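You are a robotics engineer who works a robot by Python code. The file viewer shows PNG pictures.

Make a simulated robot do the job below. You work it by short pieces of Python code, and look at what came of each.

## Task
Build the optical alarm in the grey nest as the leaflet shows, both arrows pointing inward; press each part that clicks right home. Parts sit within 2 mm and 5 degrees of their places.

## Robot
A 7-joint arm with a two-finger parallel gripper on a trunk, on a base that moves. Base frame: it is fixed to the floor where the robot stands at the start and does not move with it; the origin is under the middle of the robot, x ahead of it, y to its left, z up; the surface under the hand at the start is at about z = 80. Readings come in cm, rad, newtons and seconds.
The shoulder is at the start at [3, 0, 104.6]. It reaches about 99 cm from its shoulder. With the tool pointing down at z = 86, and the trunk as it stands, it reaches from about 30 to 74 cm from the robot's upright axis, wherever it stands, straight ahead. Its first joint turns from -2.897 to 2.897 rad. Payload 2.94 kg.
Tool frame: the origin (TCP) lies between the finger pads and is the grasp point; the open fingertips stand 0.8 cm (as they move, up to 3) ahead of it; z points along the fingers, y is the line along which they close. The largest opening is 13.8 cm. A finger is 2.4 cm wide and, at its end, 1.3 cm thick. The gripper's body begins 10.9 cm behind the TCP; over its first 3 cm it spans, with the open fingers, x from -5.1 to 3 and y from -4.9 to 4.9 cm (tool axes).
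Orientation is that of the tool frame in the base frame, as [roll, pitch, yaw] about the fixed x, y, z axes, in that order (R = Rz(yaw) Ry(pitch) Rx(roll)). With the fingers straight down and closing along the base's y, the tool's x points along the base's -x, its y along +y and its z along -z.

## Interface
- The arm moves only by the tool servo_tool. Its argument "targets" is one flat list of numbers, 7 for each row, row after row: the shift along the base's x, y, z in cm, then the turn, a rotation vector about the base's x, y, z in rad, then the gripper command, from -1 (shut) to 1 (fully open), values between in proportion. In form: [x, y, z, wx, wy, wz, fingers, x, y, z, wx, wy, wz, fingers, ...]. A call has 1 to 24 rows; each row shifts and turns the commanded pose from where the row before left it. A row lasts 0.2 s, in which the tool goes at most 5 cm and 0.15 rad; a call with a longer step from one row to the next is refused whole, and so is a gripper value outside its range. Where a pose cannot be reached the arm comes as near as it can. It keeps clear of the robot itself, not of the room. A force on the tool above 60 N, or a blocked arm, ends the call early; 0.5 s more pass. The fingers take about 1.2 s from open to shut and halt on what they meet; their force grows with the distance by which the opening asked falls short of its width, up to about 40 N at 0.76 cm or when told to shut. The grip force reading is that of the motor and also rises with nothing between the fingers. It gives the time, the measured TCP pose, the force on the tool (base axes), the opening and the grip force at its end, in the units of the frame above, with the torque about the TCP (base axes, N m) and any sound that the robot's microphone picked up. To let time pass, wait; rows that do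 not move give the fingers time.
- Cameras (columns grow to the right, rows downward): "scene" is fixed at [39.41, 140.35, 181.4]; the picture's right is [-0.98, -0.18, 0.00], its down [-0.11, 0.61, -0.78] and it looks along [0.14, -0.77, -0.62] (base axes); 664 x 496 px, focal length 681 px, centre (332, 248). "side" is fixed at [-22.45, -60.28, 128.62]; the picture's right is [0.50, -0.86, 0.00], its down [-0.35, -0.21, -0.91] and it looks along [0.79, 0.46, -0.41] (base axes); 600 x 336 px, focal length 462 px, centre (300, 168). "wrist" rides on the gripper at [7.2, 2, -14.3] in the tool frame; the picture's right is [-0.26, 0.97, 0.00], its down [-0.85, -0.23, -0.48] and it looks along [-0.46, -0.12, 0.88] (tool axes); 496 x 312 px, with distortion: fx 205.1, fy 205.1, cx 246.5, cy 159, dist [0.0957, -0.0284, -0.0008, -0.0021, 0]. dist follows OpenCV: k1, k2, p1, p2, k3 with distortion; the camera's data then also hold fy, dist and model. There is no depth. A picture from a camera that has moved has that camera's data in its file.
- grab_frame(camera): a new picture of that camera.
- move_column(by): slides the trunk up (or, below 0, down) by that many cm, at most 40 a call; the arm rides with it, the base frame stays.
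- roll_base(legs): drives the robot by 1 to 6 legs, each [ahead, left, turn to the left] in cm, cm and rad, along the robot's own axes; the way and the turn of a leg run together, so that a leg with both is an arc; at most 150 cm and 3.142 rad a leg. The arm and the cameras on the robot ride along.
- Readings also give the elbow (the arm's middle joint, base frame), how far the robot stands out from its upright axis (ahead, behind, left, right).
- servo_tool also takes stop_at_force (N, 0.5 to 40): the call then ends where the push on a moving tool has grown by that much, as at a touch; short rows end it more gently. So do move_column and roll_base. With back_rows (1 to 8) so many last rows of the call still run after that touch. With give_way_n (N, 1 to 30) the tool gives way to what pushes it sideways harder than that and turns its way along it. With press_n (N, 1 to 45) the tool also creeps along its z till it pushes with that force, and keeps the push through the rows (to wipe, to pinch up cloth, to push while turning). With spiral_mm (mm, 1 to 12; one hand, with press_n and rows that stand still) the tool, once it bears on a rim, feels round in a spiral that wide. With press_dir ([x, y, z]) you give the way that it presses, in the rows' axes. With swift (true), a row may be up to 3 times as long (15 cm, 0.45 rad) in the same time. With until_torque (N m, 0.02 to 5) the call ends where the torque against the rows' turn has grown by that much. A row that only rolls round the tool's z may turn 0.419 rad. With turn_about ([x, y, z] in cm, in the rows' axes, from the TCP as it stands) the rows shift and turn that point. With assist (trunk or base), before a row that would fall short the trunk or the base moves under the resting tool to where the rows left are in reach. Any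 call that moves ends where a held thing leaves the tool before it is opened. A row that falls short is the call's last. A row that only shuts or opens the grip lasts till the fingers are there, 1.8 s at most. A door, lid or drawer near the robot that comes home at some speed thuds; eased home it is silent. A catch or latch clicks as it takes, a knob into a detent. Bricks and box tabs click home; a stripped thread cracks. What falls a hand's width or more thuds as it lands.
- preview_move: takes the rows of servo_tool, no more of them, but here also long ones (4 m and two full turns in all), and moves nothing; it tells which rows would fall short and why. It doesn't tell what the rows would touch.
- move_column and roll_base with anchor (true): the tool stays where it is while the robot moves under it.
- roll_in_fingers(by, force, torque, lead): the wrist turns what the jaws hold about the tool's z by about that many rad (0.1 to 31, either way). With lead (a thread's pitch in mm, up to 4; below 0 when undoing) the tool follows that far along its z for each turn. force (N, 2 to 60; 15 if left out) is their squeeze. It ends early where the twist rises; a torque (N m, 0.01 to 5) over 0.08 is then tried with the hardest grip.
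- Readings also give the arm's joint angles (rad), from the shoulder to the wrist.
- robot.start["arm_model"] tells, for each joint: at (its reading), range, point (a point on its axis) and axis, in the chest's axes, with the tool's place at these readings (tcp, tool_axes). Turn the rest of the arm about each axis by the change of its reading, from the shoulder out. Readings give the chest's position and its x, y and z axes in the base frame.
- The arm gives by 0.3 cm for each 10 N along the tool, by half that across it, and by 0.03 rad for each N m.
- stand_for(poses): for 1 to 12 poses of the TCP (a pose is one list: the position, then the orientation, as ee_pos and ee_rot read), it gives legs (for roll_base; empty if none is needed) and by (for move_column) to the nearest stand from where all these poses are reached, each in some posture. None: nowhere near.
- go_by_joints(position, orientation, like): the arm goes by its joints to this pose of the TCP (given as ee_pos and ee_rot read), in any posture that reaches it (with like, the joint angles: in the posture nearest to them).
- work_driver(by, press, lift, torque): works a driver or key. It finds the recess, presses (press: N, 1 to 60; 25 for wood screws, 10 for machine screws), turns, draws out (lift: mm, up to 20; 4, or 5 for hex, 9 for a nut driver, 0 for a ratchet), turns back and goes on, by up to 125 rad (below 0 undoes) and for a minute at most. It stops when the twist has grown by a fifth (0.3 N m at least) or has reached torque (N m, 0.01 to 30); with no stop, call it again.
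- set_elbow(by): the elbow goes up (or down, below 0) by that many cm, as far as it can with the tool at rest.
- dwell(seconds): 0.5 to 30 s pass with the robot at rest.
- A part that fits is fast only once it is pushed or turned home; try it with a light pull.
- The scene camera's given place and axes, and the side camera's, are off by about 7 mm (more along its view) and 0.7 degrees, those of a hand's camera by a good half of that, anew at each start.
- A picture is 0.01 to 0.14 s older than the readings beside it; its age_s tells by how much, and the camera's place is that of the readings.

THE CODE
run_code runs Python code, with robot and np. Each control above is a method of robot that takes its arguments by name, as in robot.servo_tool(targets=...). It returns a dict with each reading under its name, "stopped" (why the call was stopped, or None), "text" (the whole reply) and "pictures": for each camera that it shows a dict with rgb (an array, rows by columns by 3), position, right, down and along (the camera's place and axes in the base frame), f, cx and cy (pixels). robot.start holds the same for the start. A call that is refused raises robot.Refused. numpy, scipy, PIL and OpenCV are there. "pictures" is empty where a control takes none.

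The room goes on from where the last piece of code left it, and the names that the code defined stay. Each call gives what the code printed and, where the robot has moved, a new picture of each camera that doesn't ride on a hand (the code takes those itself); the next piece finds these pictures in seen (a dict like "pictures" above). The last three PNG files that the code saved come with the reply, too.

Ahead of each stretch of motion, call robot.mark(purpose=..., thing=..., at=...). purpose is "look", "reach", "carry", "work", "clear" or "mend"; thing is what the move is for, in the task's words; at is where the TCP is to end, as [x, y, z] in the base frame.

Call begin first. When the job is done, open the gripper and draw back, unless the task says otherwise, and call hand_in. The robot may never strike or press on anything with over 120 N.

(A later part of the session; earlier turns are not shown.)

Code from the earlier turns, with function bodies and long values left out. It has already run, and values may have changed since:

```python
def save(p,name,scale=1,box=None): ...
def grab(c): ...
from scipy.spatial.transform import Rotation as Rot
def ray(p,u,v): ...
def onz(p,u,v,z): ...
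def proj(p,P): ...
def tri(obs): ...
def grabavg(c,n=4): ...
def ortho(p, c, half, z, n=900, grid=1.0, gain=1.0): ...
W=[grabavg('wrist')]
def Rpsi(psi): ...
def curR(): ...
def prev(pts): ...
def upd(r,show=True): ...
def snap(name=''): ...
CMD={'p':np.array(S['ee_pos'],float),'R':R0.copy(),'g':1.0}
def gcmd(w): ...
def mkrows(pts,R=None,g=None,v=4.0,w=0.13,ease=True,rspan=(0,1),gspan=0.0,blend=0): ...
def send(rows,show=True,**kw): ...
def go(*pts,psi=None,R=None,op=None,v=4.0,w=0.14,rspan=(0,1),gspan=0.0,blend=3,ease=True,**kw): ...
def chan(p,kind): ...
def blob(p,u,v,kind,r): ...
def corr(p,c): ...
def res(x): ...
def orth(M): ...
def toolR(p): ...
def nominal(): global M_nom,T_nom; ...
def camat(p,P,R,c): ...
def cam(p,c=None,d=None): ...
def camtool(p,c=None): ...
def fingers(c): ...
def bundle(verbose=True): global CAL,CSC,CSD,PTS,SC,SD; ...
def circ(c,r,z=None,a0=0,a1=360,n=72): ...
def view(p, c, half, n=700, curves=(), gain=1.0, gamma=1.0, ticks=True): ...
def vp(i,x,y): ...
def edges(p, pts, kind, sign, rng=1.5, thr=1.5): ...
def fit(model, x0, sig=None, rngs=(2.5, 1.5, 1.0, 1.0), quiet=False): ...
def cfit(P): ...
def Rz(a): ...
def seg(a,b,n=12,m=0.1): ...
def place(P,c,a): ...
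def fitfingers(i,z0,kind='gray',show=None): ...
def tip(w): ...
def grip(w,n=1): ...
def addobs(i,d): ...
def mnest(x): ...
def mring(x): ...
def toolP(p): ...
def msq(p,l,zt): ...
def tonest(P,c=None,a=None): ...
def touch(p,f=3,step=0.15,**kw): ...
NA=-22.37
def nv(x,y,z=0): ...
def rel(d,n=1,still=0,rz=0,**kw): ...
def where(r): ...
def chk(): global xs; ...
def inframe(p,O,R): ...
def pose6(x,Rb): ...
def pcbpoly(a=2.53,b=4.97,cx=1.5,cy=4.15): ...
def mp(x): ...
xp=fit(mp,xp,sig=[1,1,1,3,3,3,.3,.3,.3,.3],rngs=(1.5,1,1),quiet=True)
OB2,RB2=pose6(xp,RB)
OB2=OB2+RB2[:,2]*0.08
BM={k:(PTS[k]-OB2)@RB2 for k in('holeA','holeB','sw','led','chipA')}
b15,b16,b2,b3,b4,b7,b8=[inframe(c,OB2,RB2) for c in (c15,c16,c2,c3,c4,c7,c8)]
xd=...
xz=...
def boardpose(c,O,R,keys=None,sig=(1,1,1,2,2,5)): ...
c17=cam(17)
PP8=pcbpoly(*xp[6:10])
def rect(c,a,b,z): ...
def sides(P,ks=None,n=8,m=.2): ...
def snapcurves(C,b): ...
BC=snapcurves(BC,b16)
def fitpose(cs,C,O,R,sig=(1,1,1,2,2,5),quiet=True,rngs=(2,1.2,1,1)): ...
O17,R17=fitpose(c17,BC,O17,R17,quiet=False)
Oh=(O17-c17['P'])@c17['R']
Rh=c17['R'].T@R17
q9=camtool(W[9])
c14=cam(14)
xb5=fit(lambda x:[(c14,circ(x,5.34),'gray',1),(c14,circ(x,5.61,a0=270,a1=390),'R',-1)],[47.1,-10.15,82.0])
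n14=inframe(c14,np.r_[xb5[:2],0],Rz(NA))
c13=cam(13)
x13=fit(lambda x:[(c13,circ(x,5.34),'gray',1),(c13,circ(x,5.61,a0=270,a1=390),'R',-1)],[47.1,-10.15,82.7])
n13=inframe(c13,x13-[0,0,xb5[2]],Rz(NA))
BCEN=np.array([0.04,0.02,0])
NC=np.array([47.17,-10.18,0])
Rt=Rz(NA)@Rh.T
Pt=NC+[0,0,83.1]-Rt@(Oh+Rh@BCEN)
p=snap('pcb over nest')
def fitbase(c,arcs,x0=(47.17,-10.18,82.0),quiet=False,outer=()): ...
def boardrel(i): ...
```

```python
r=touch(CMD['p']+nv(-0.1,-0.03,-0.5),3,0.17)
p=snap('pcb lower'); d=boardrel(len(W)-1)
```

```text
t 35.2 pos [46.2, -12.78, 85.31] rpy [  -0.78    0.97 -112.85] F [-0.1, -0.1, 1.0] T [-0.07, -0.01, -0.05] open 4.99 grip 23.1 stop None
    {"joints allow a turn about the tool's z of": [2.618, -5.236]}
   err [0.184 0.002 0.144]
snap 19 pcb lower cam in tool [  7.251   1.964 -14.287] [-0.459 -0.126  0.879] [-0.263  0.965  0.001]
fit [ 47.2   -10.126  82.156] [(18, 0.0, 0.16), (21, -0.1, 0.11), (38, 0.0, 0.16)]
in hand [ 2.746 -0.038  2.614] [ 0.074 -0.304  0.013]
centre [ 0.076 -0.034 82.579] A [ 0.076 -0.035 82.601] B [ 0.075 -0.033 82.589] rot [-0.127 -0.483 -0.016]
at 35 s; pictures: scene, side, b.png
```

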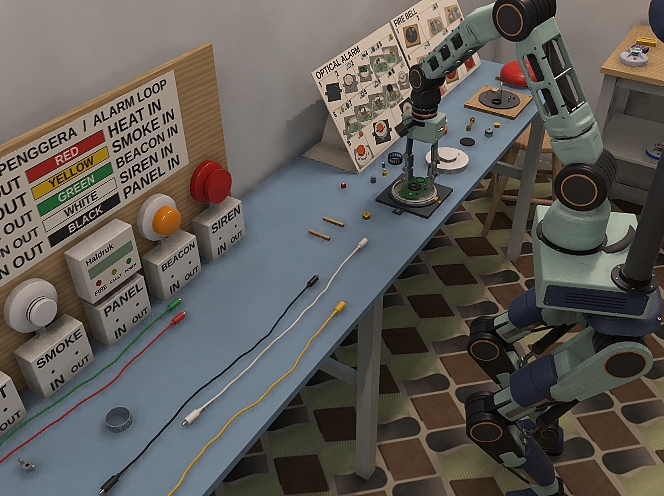

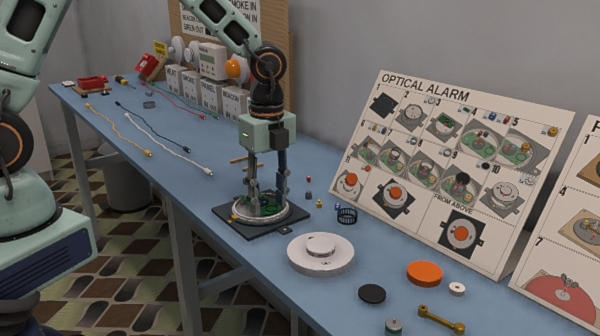

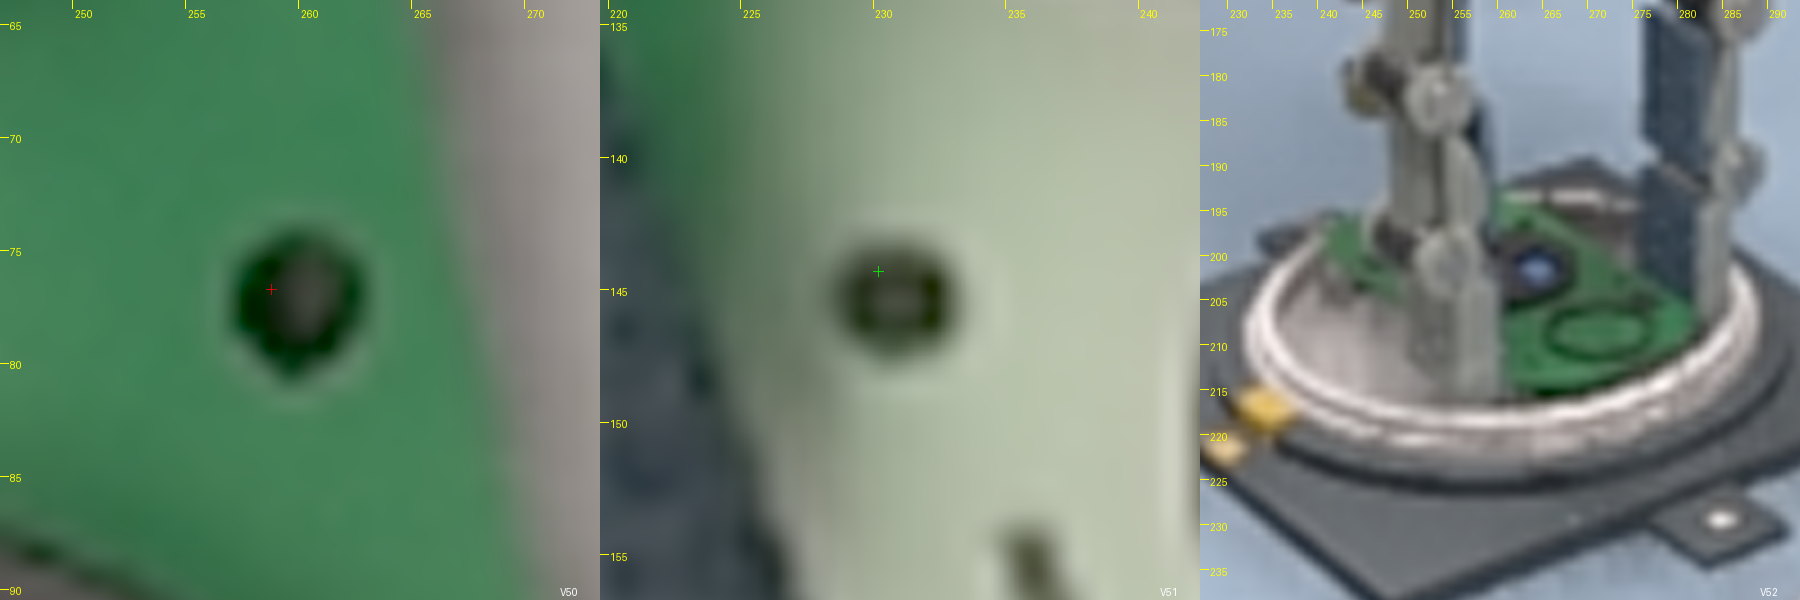

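```python
r=touch(CMD['p']+nv(-0.04,0.02,-1.25),4,0.15)
p=snap('pcb down'); d=boardrel(len(W)-1); save(p,'a.png',4,(130,10,390,230))
```

```text
t 36.4 pos [46.22, -12.74, 85.26] rpy [  -0.84    1.03 -112.79] F [-0.3, 1.3, 2.3] T [-0.08, -0.04, -0.01] open 4.99 grip 23.7 stop stopped in row 3: the force on the tool changed by as much as was asked; the commanded pose now lies on the row's line, as far along as the tool got
    {"joints allow a turn about the tool's z of": [2.618, -5.236], 'stopped in row 3': "the force on the tool changed by as much as was asked; the commanded pose now lies on the row's line, as far along as the tool got"}
STOPPED stopped in row 3: the force on the tool changed by as much as was asked; the commanded pose now lies on the row's line, as far along as the tool got
snap 20 pcb down cam in tool [  7.269   1.944 -14.281] [-0.461 -0.125  0.879] [-0.263  0.965 -0.001]
fit [ 47.2   -10.09   82.164] [(18, 0.01, 0.17), (21, -0.1, 0.14), (38, -0.0, 0.17)]
in hand [ 2.748 -0.038  2.607] [-0.012 -0.258  0.006]
centre [ 0.085 -0.015 82.53 ] A [ 0.084 -0.015 82.548] B [ 0.087 -0.016 82.545] rot [-0.155 -0.381  0.035]
at 36 s; pictures: scene, side, b.png, a.png
```

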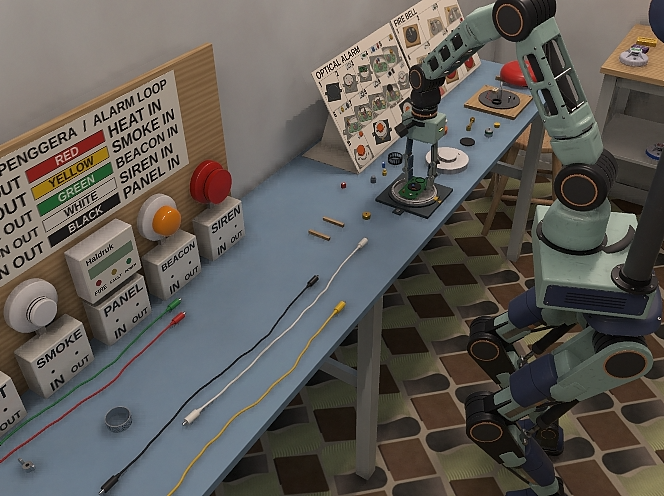

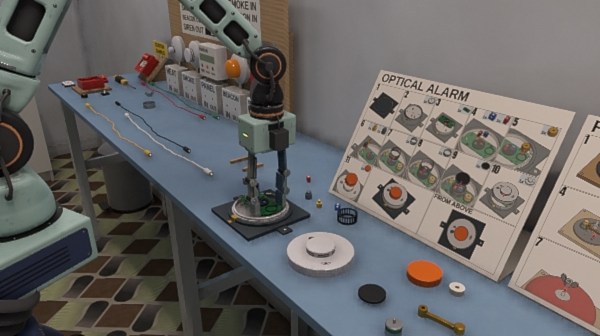

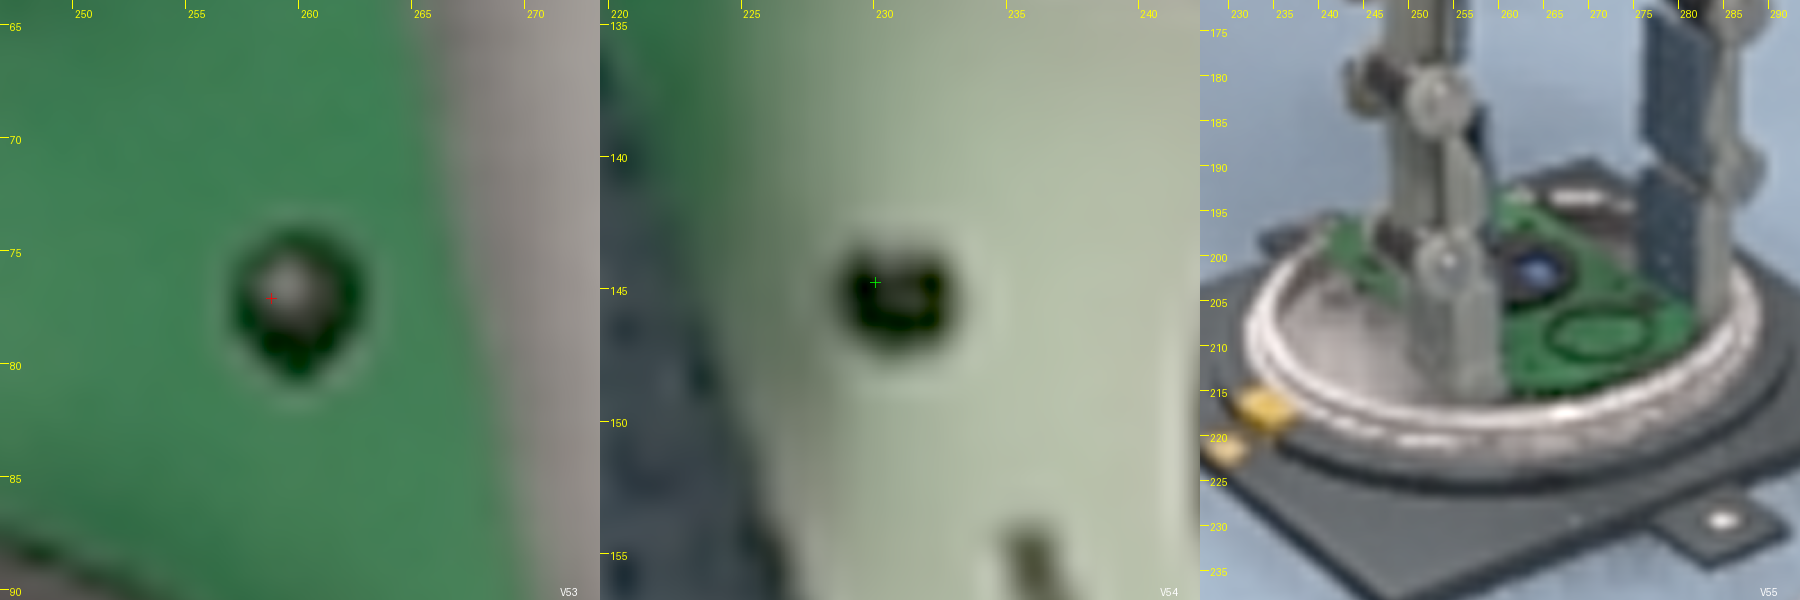

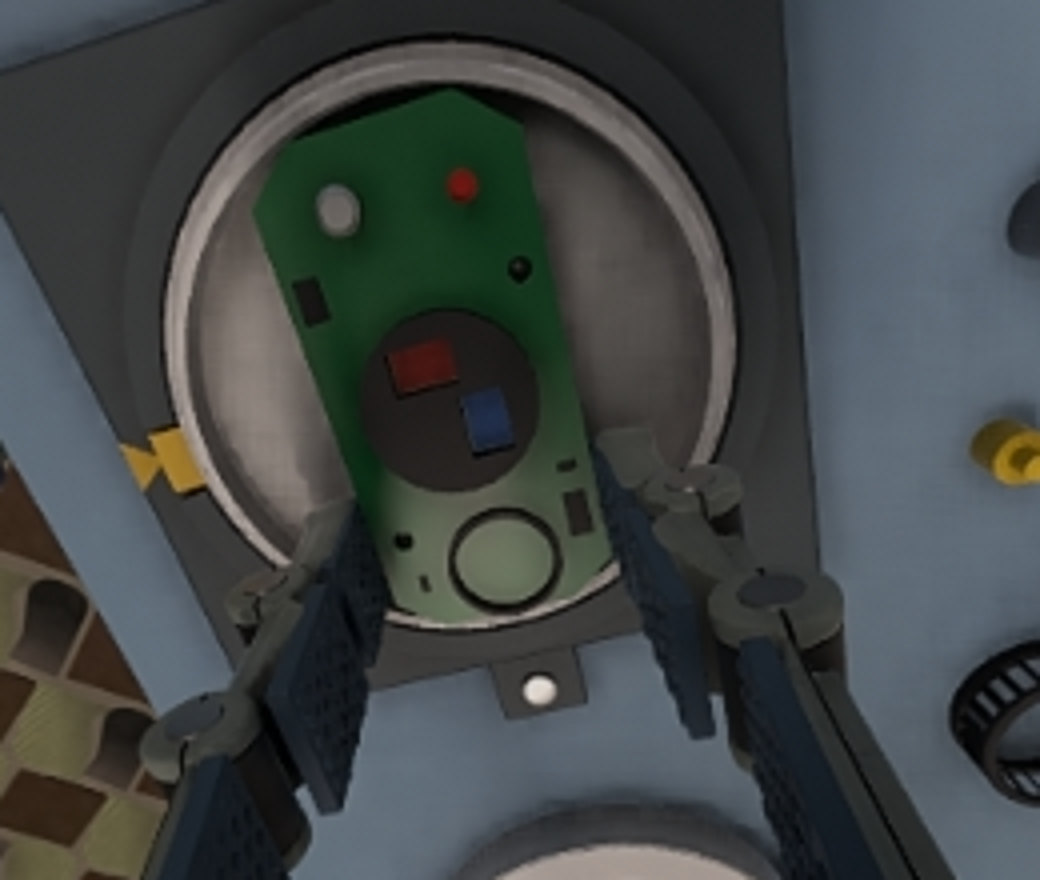

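```python
robot.mark(purpose='clear',thing='green circuit board',at=(CMD['p']+[0,0,0]).round(1).tolist())
r=grip(5.6)
p=snap('pcb released'); save(p,'a.png',4,(130,10,390,230))
c=cam(len(W)-1); xb=fitbase(c,[(-30,45),(105,195)],outer=[(-10,145)])
BCn=[e for k,e in enumerate(BC) if k not in(7,8)]
O,R=fitpose(c,BCn,xb+[0,0,-.4],Rz(NA),sig=(.3,.3,.5,4,4,2),quiet=False,rngs=(3,2,1.2,1,1))
print((O+R@BCEN-xb)@Rz(NA),Rot.from_matrix(Rz(NA).T@R).as_rotvec(degrees=True))
save(np.hstack([view(q,xb,7,800,gain=1.3,gamma=.7) for q in (corr(grabavg('side'),CSD),corr(grabavg('scene'),CSC))]),'b.png')
```

```text
t 37.0 pos [46.18, -12.73, 85.31] rpy [  -0.89    1.43 -112.85] F [-0.7, 0.8, 2.0] T [-0.05, -0.04, 0.0] open 5.57 grip 0.1 stop None
    {'mean force': [-0.14, 0.65, 1.81], "joints allow a turn about the tool's z of": [2.618, -5.236]}
snap 21 pcb released cam in tool [  7.298   1.987 -14.185] [-0.461 -0.126  0.879] [-0.262  0.965  0.001]
fit [ 47.236 -10.162  82.137] [(18, 0.03, 0.17), (19, -0.09, 0.14), (38, 0.0, 0.11)]
fit [ 0.009 -0.038 -0.004 -0.177 -0.17   1.33 ] [(20, 0.09, 0.1), (20, 0.02, 0.12), (8, -0.1, 0.11), (8, -0.08, 0.07), (8, 0.02, 0.12), (8, -0.02, 0.26), (8, -0.1, 0.11), (30, -0.0, 0.13), (20, -0.0, 0.21), (14, 0.12, 0.14), (5, 0.1, 0.1), (5, -0.1, 0.07), (5, -0.1, 0.1), (5, -0.0, 0.19), (5, -0.01, 0.08), (5, -0.0, 0.16), (5, -0.09, 0.08), (5, -0.1, 0.09)]
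[ 0.062 -0.011 -0.404] [-0.177 -0.17   1.33 ]
at 37 s; pictures: scene, side, a.png, b.png
```

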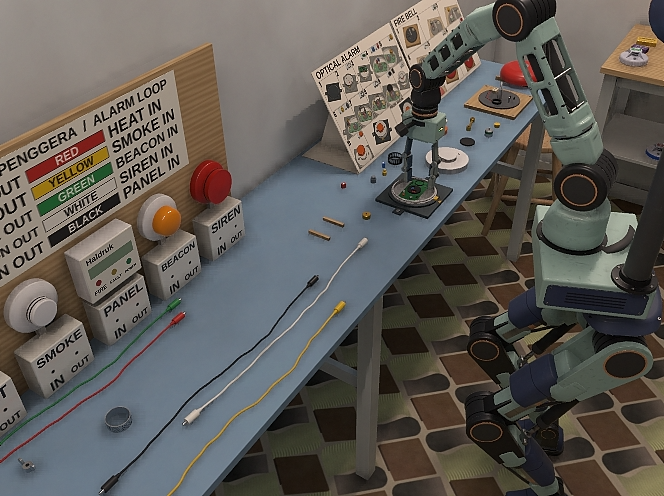

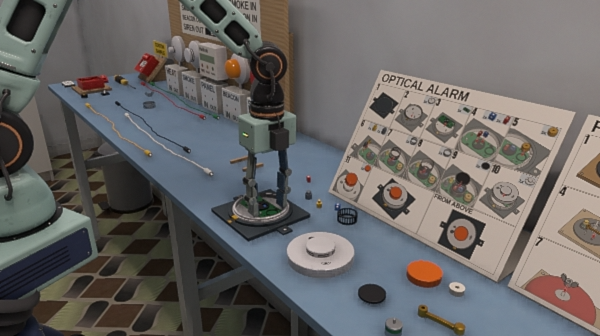

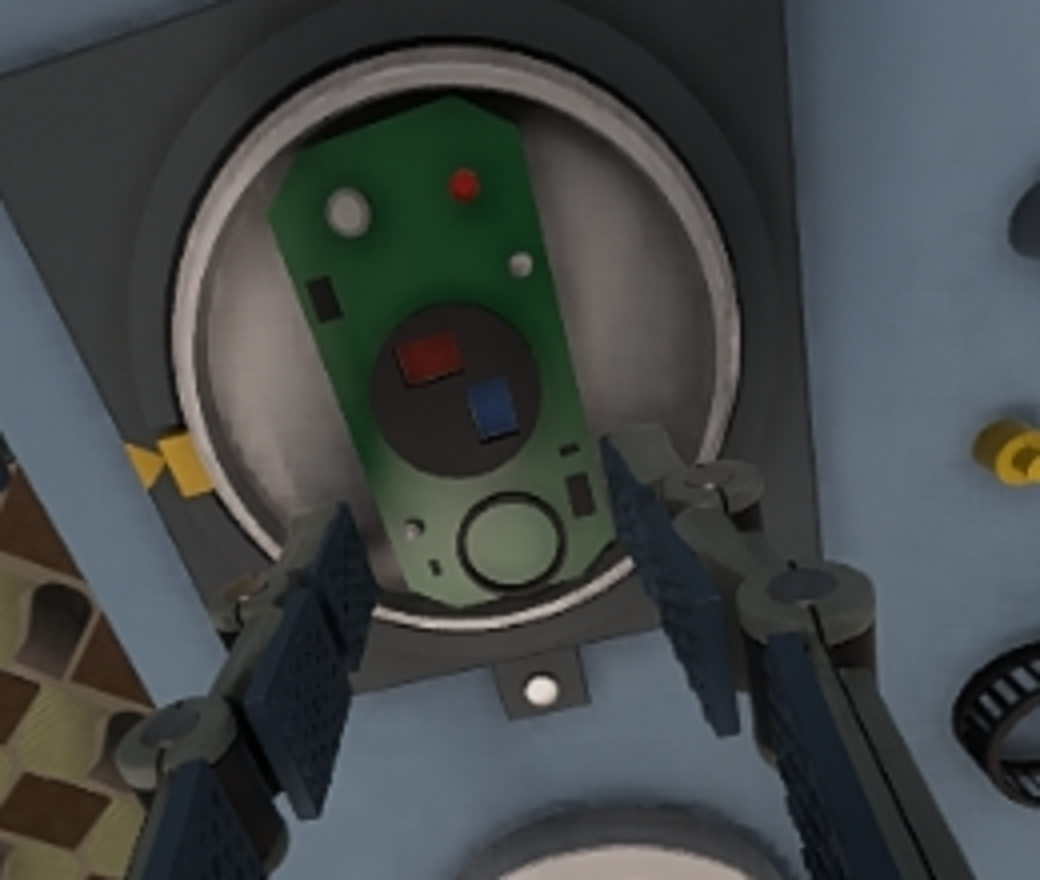

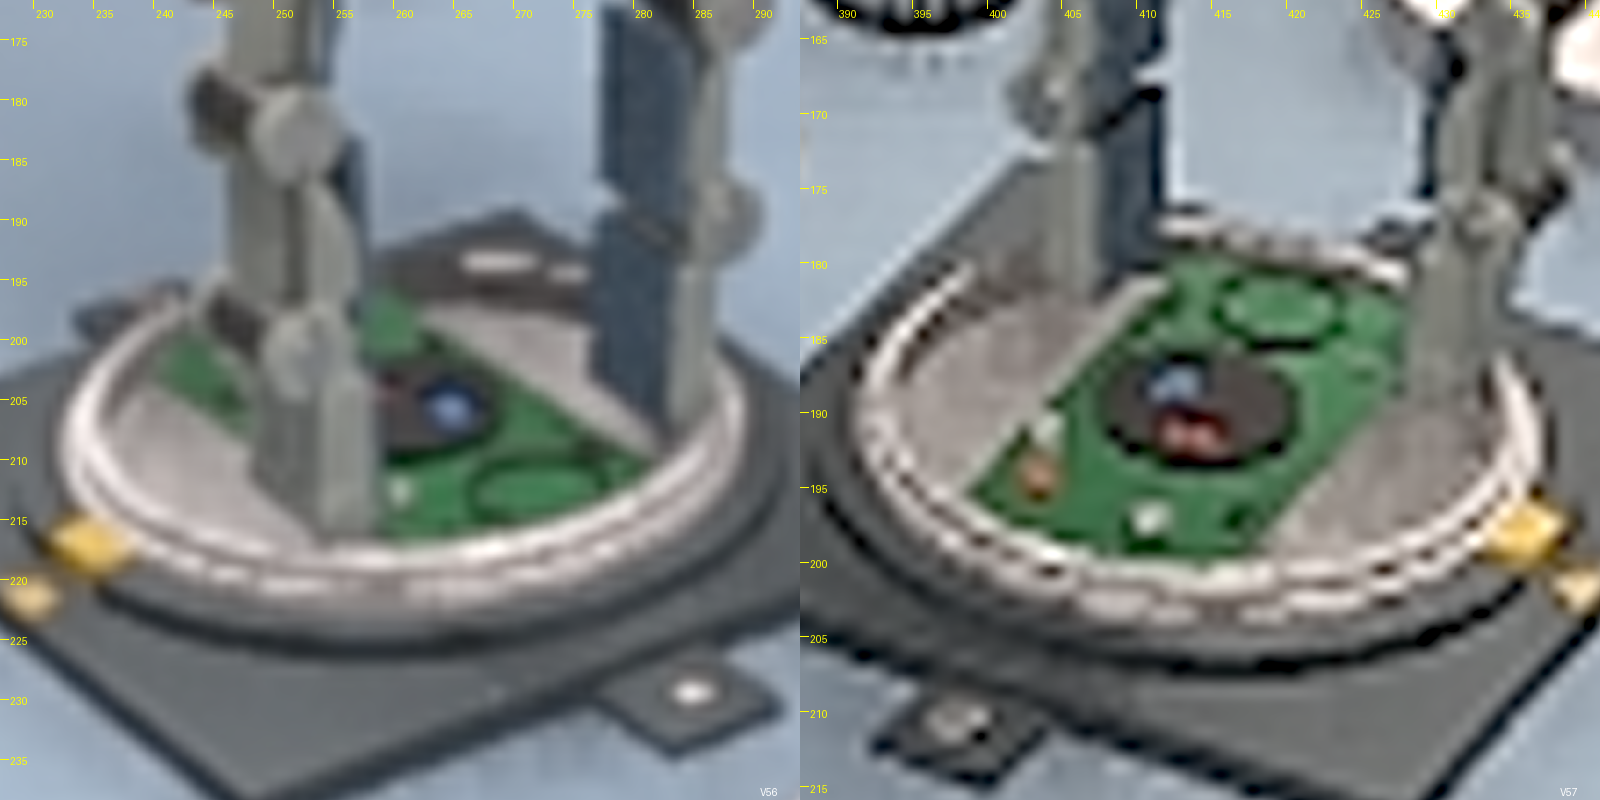

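```python
NC=np.array([47.26,-10.19,0]); NB=NA+1.3
robot.mark(purpose='work',thing='green circuit board',at=[47.3,-10.2,85.1])
go(CMD['p']+[0,0,.9],NC+[0,0,86.2],NC+[0,0,85.7],psi=-112,op=1.7,v=1.0,gspan=.15,blend=.5)
r=touch(NC+[0,0,84.4],14,0.2); print(r['text'])
SP=dict(red=[66,-10.9,80.5],blue=[56.6,-22.9,80.5],yel=[55.8,-19,80.5],grey=[58.2,-15,80.5])
rows=[]
for k in ('red','blue'):
    rows.append(np.hstack([view(cam(i),SP[k],1.5,330,gain=1.3,gamma=.8) for i in ((6,7,8,9,14,15) if k=='red' else (6,7,8,9,14,19))]))
for k in ('yel','grey'):
    rows.append(np.hstack([view(cam(i),SP[k],1.7,330,gain=1.3,gamma=.8) for i in (6,7,8,9,14,19)]))
save(np.vstack(rows),'a.png'); save(W[19],'b.png',3)
```

```text
t 38.5 pos [47.12, -10.17, 85.67] rpy [  -0.03    0.   -111.65] F [-0.5, 0.4, 0.1] T [0.0, -0.01, 0.01] open 1.75 grip 0.1 stop None
    {"joints allow a turn about the tool's z of": [2.618, -5.236]}
   err [-0.14  0.02 -0.03]
t 40.5 pos [47.23, -10.13, 85.2] rpy [  -0.03    0.06 -111.65] F [0.9, 0.5, 3.1] T [0.01, 0.02, 0.0] open 1.75 grip 0.0 stop stopped in row 7: the force on the tool changed by as much as was asked; the commanded pose now lies on the row's line, as far along as the tool got
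    {"joints allow a turn about the tool's z of": [2.618, -5.236], 'stopped in row 7': "the force on the tool changed by as much as was asked; the commanded pose now lies on the row's line, as far along as the tool got"}
STOPPED stopped in row 7: the force on the tool changed by as much as was asked; the commanded pose now lies on the row's line, as far along as the tool got
clock: 40.5
ee_pos: [47.23, -10.13, 85.2]
ee_rot: [-3.141, -0.001, 1.193]
ft_force: [0.9, 0.5, 3.1]
wrist_torque: [0.01, 0.02, 0.0]
opening: 1.75
grip_force: 0.0
joint angles: [0.3, 0.436, -0.344, 1.998, 0.215, 0.742, 1.176]
elbow: [28.03, 7.27, 135.99]
joints allow a turn about the tool's z of: [2.618, -5.236]
trunk travel left (down, up): [-26.7, 18.7]
robot x, y, heading: [8.11, 14.2, -0.0]
stands out: [45.9, 28.3, 28.3, 29.5]
chest position: [7.98, 13.89, 104.67]
chest axes: [[1.0, 0.0, 0.0002], [0.0, 1.0, -0.0001], [-0.0002, 0.0001, 1.0]]
stopped in row 7: the force on the tool changed by as much as was asked; the commanded pose now lies on the row's line, as far along as the tool got
at 40 s; pictures: scene, side, a.png, b.png
```

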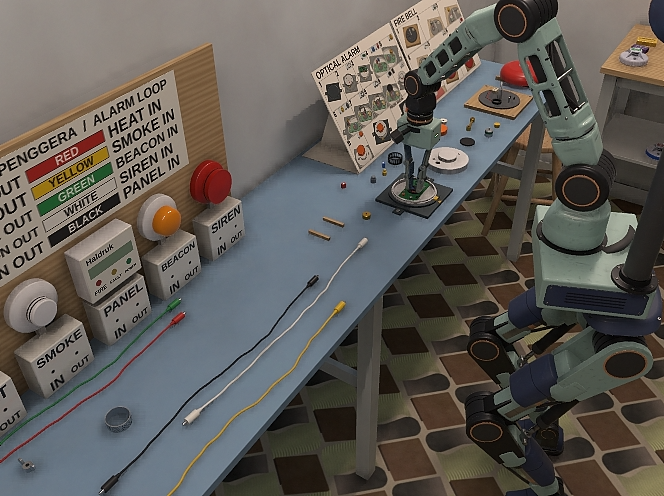

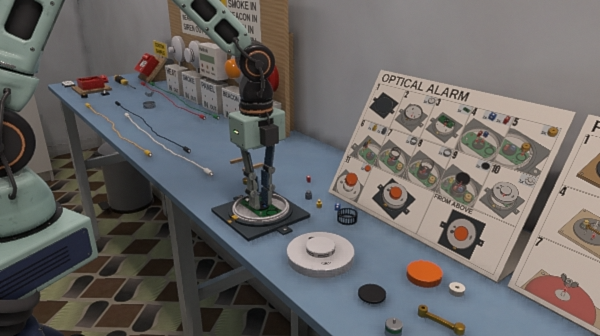

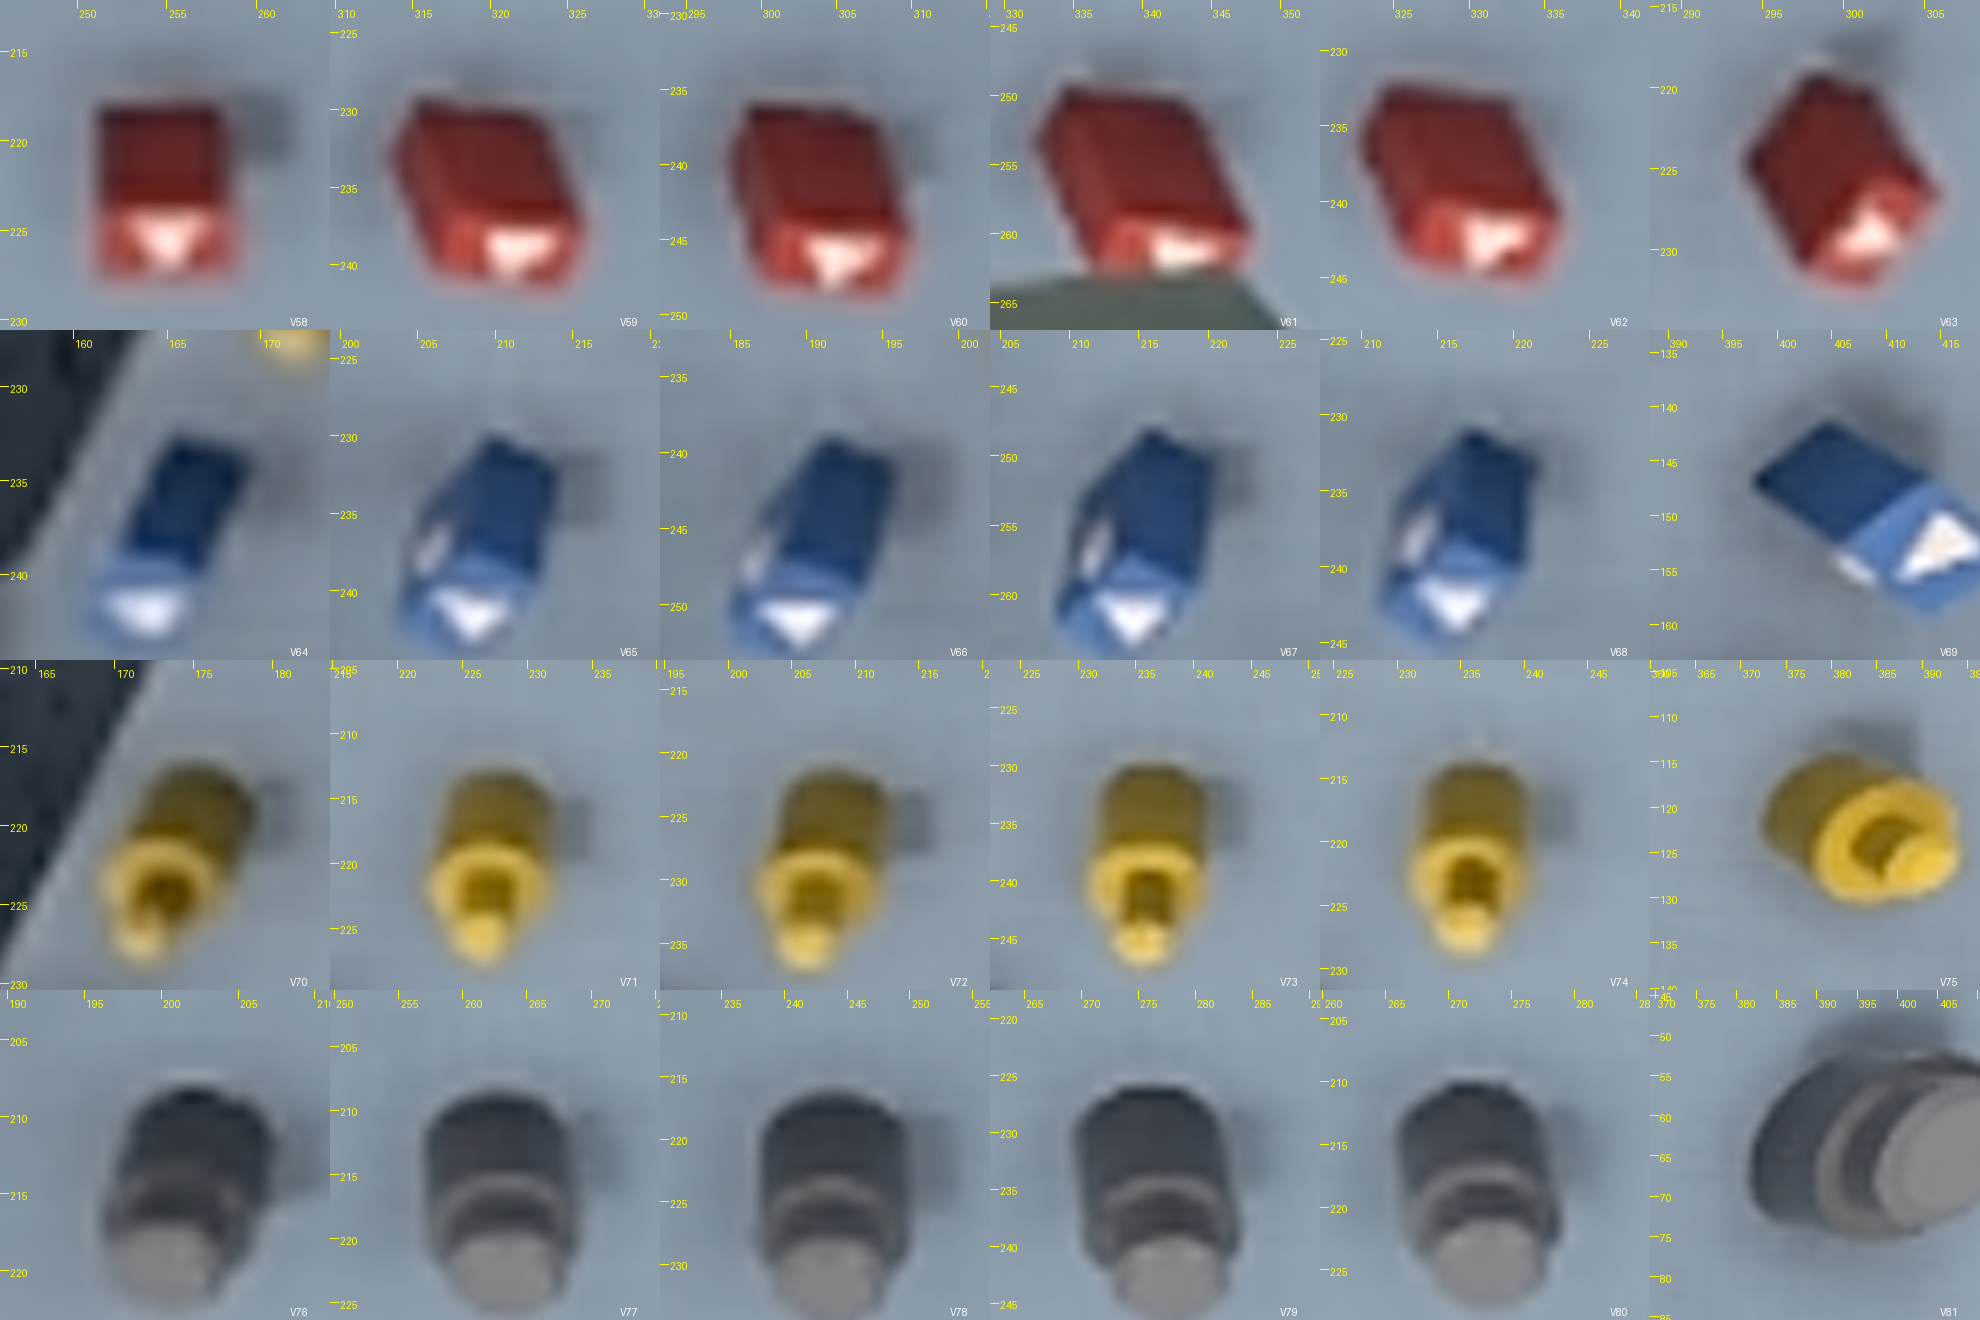

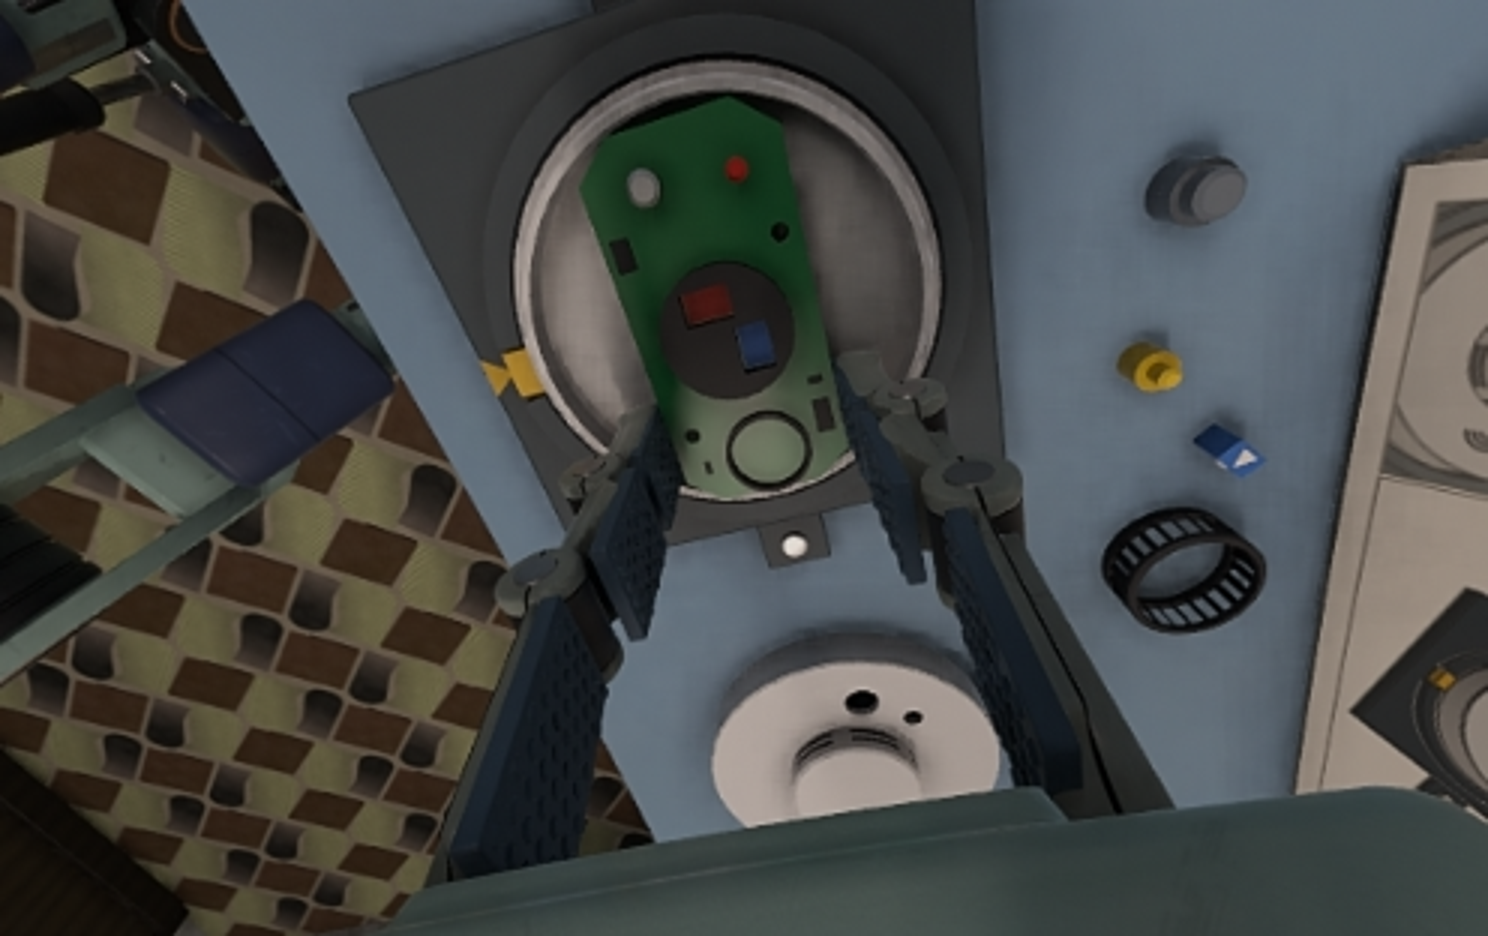

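```python
from scipy.spatial import ConvexHull
ZT=79.75
def boxv(c,a,hx,hy,z0,z1): return place([(sx*hx,sy*hy,z) for z in(z0,z1) for sx,sy in((1,-1),(1,1),(-1,1),(-1,-1))],c,a)
def hullidx(c,V): h=ConvexHull(proj(c,V)).vertices; return list(zip(h,np.roll(h,-1)))
def fitbox(idx,x0,kind,sig=(1,1,20,.1,.1,.3,.3),quiet=True):
    cs=[cam(i) for i in idx]; x=np.array(x0,float)
    for it in range(2):
        H=[hullidx(c,boxv(x,*x[2:])) for c in cs]
        def m(x):
            V=boxv(x,*x[2:]); return [(c,seg(V[a],V[b],5,.25),kind,0) for c,h in zip(cs,H) for a,b in h]
        x=fit(m,x,sig,rngs=(2,1.5,1),quiet=quiet)
    return x
def boxcurves(V): return [V[[0,1,2,3,0]],V[[4,5,6,7,4]]]
tr,e=tri([(cam(6),255,225.6),(cam(7),321,239.5),(cam(8),304.7,246.3),(cam(14),330.7,242.7),(cam(15),301.5,229)]); print(tr,e)
tb,e=tri([(cam(6),163.6,241.2),(cam(7),208,241),(cam(8),189.2,250.4),(cam(9),214,261),(cam(19),414.3,152.8)]); print(tb,e)
xred=fitbox([6,7,8,14,15],[tr[0],tr[1],-20,.4,.6,79.75,tr[2]],'blue'); print(xred)
xblu=fitbox([7,8,9,14,18,19,21],[tb[0],tb[1],-70,.4,.6,79.75,tb[2]],'blue'); print(xblu)
save(np.vstack([np.hstack([view(cam(i),[*x[:2],80.5],1.5,330,boxcurves(boxv(x,*x[2:])),gain=1.3,gamma=.8) for i in ii]+[ortho(cam(ii[-1]),x,1,x[6],330,.5)]) for x,ii in [(xred,(6,7,8,15,14)),(xblu,(7,8,9,14,19))]]),'a.png')
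```

```text
[ 66.176 -11.179  81.136] [array([-0.3,  0.3]), array([-0.3, -0.5]), array([-0.3, -0.5]), array([0.8, 0.5]), array([ 0.3, -0.1])]
[ 56.933 -23.399  81.163] [array([-0. ,  0.5]), array([ 0.2, -0.2]), array([-0. , -0.3]), array([ 0.1, -0. ]), array([-0.2,  0.2])]
[ 66.146 -11.103 -45.14    0.37    0.578  79.961  81.278]
[ 56.743 -22.979 -85.937   0.31    0.305  80.101  81.516]
at 40 s; pictures: a.png
```

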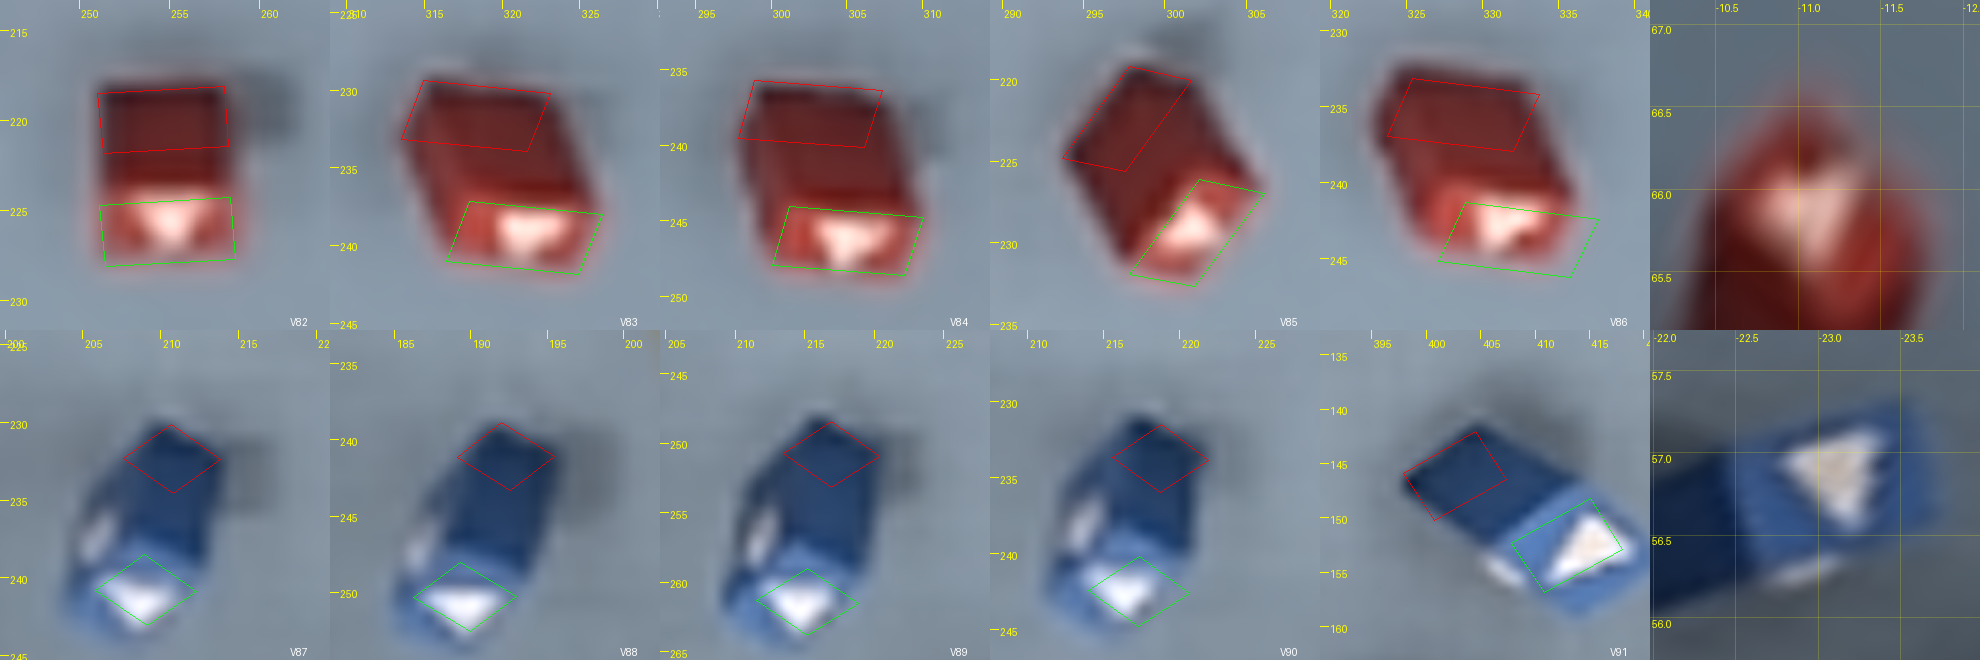

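```python
def tv(x,y,z=0,psi=None): return (CMD['R'] if psi is None else Rpsi(psi))@np.array([x,y,z],float)
G=np.array([66.15,-11.13,83.5])-tv(.45,0,0,-46)
robot.mark(purpose='reach',thing='red part with an arrow',at=G.round(1).tolist())
go(CMD['p']+[0,0,2.5],G+[0,0,4],G+[0,0,2],psi=-46,op=2.6,v=3.5,blend=2,rspan=(.05,.92))
p=snap('red hover'); save(p,'a.png',3)
i=len(W)-1
xred=fitbox([6,7,8,15,i],xred,'blue'); print(xred)
c=cam(i); print('in tool',(np.r_[xred[:2],xred[6]]-c['P'])@c['R'])
save(view(c,[*xred[:2],81],3,1000,boxcurves(boxv(xred,*xred[2:])),gain=1.3,gamma=.8),'b.png')
```

```text
t 43.3 pos [66.53, -11.44, 85.31] rpy [  0.15   0.11 -45.93] F [-0.4, -0.2, 0.4] T [-0.01, -0.01, -0.02] open 2.63 grip 0.0 stop None
    {"joints allow a turn about the tool's z of": [3.142, -3.84]}
   err [ 0.067  0.014 -0.19 ]
snap 22 red hover cam in tool [  7.236   1.823 -14.391] [-0.46  -0.125  0.879] [-0.262  0.965  0.   ]
[ 66.208 -11.113 -44.882   0.383   0.58   79.936  81.245]
in tool [0.462 0.002 4.069]
at 43 s; pictures: scene, side, a.png, b.png
```

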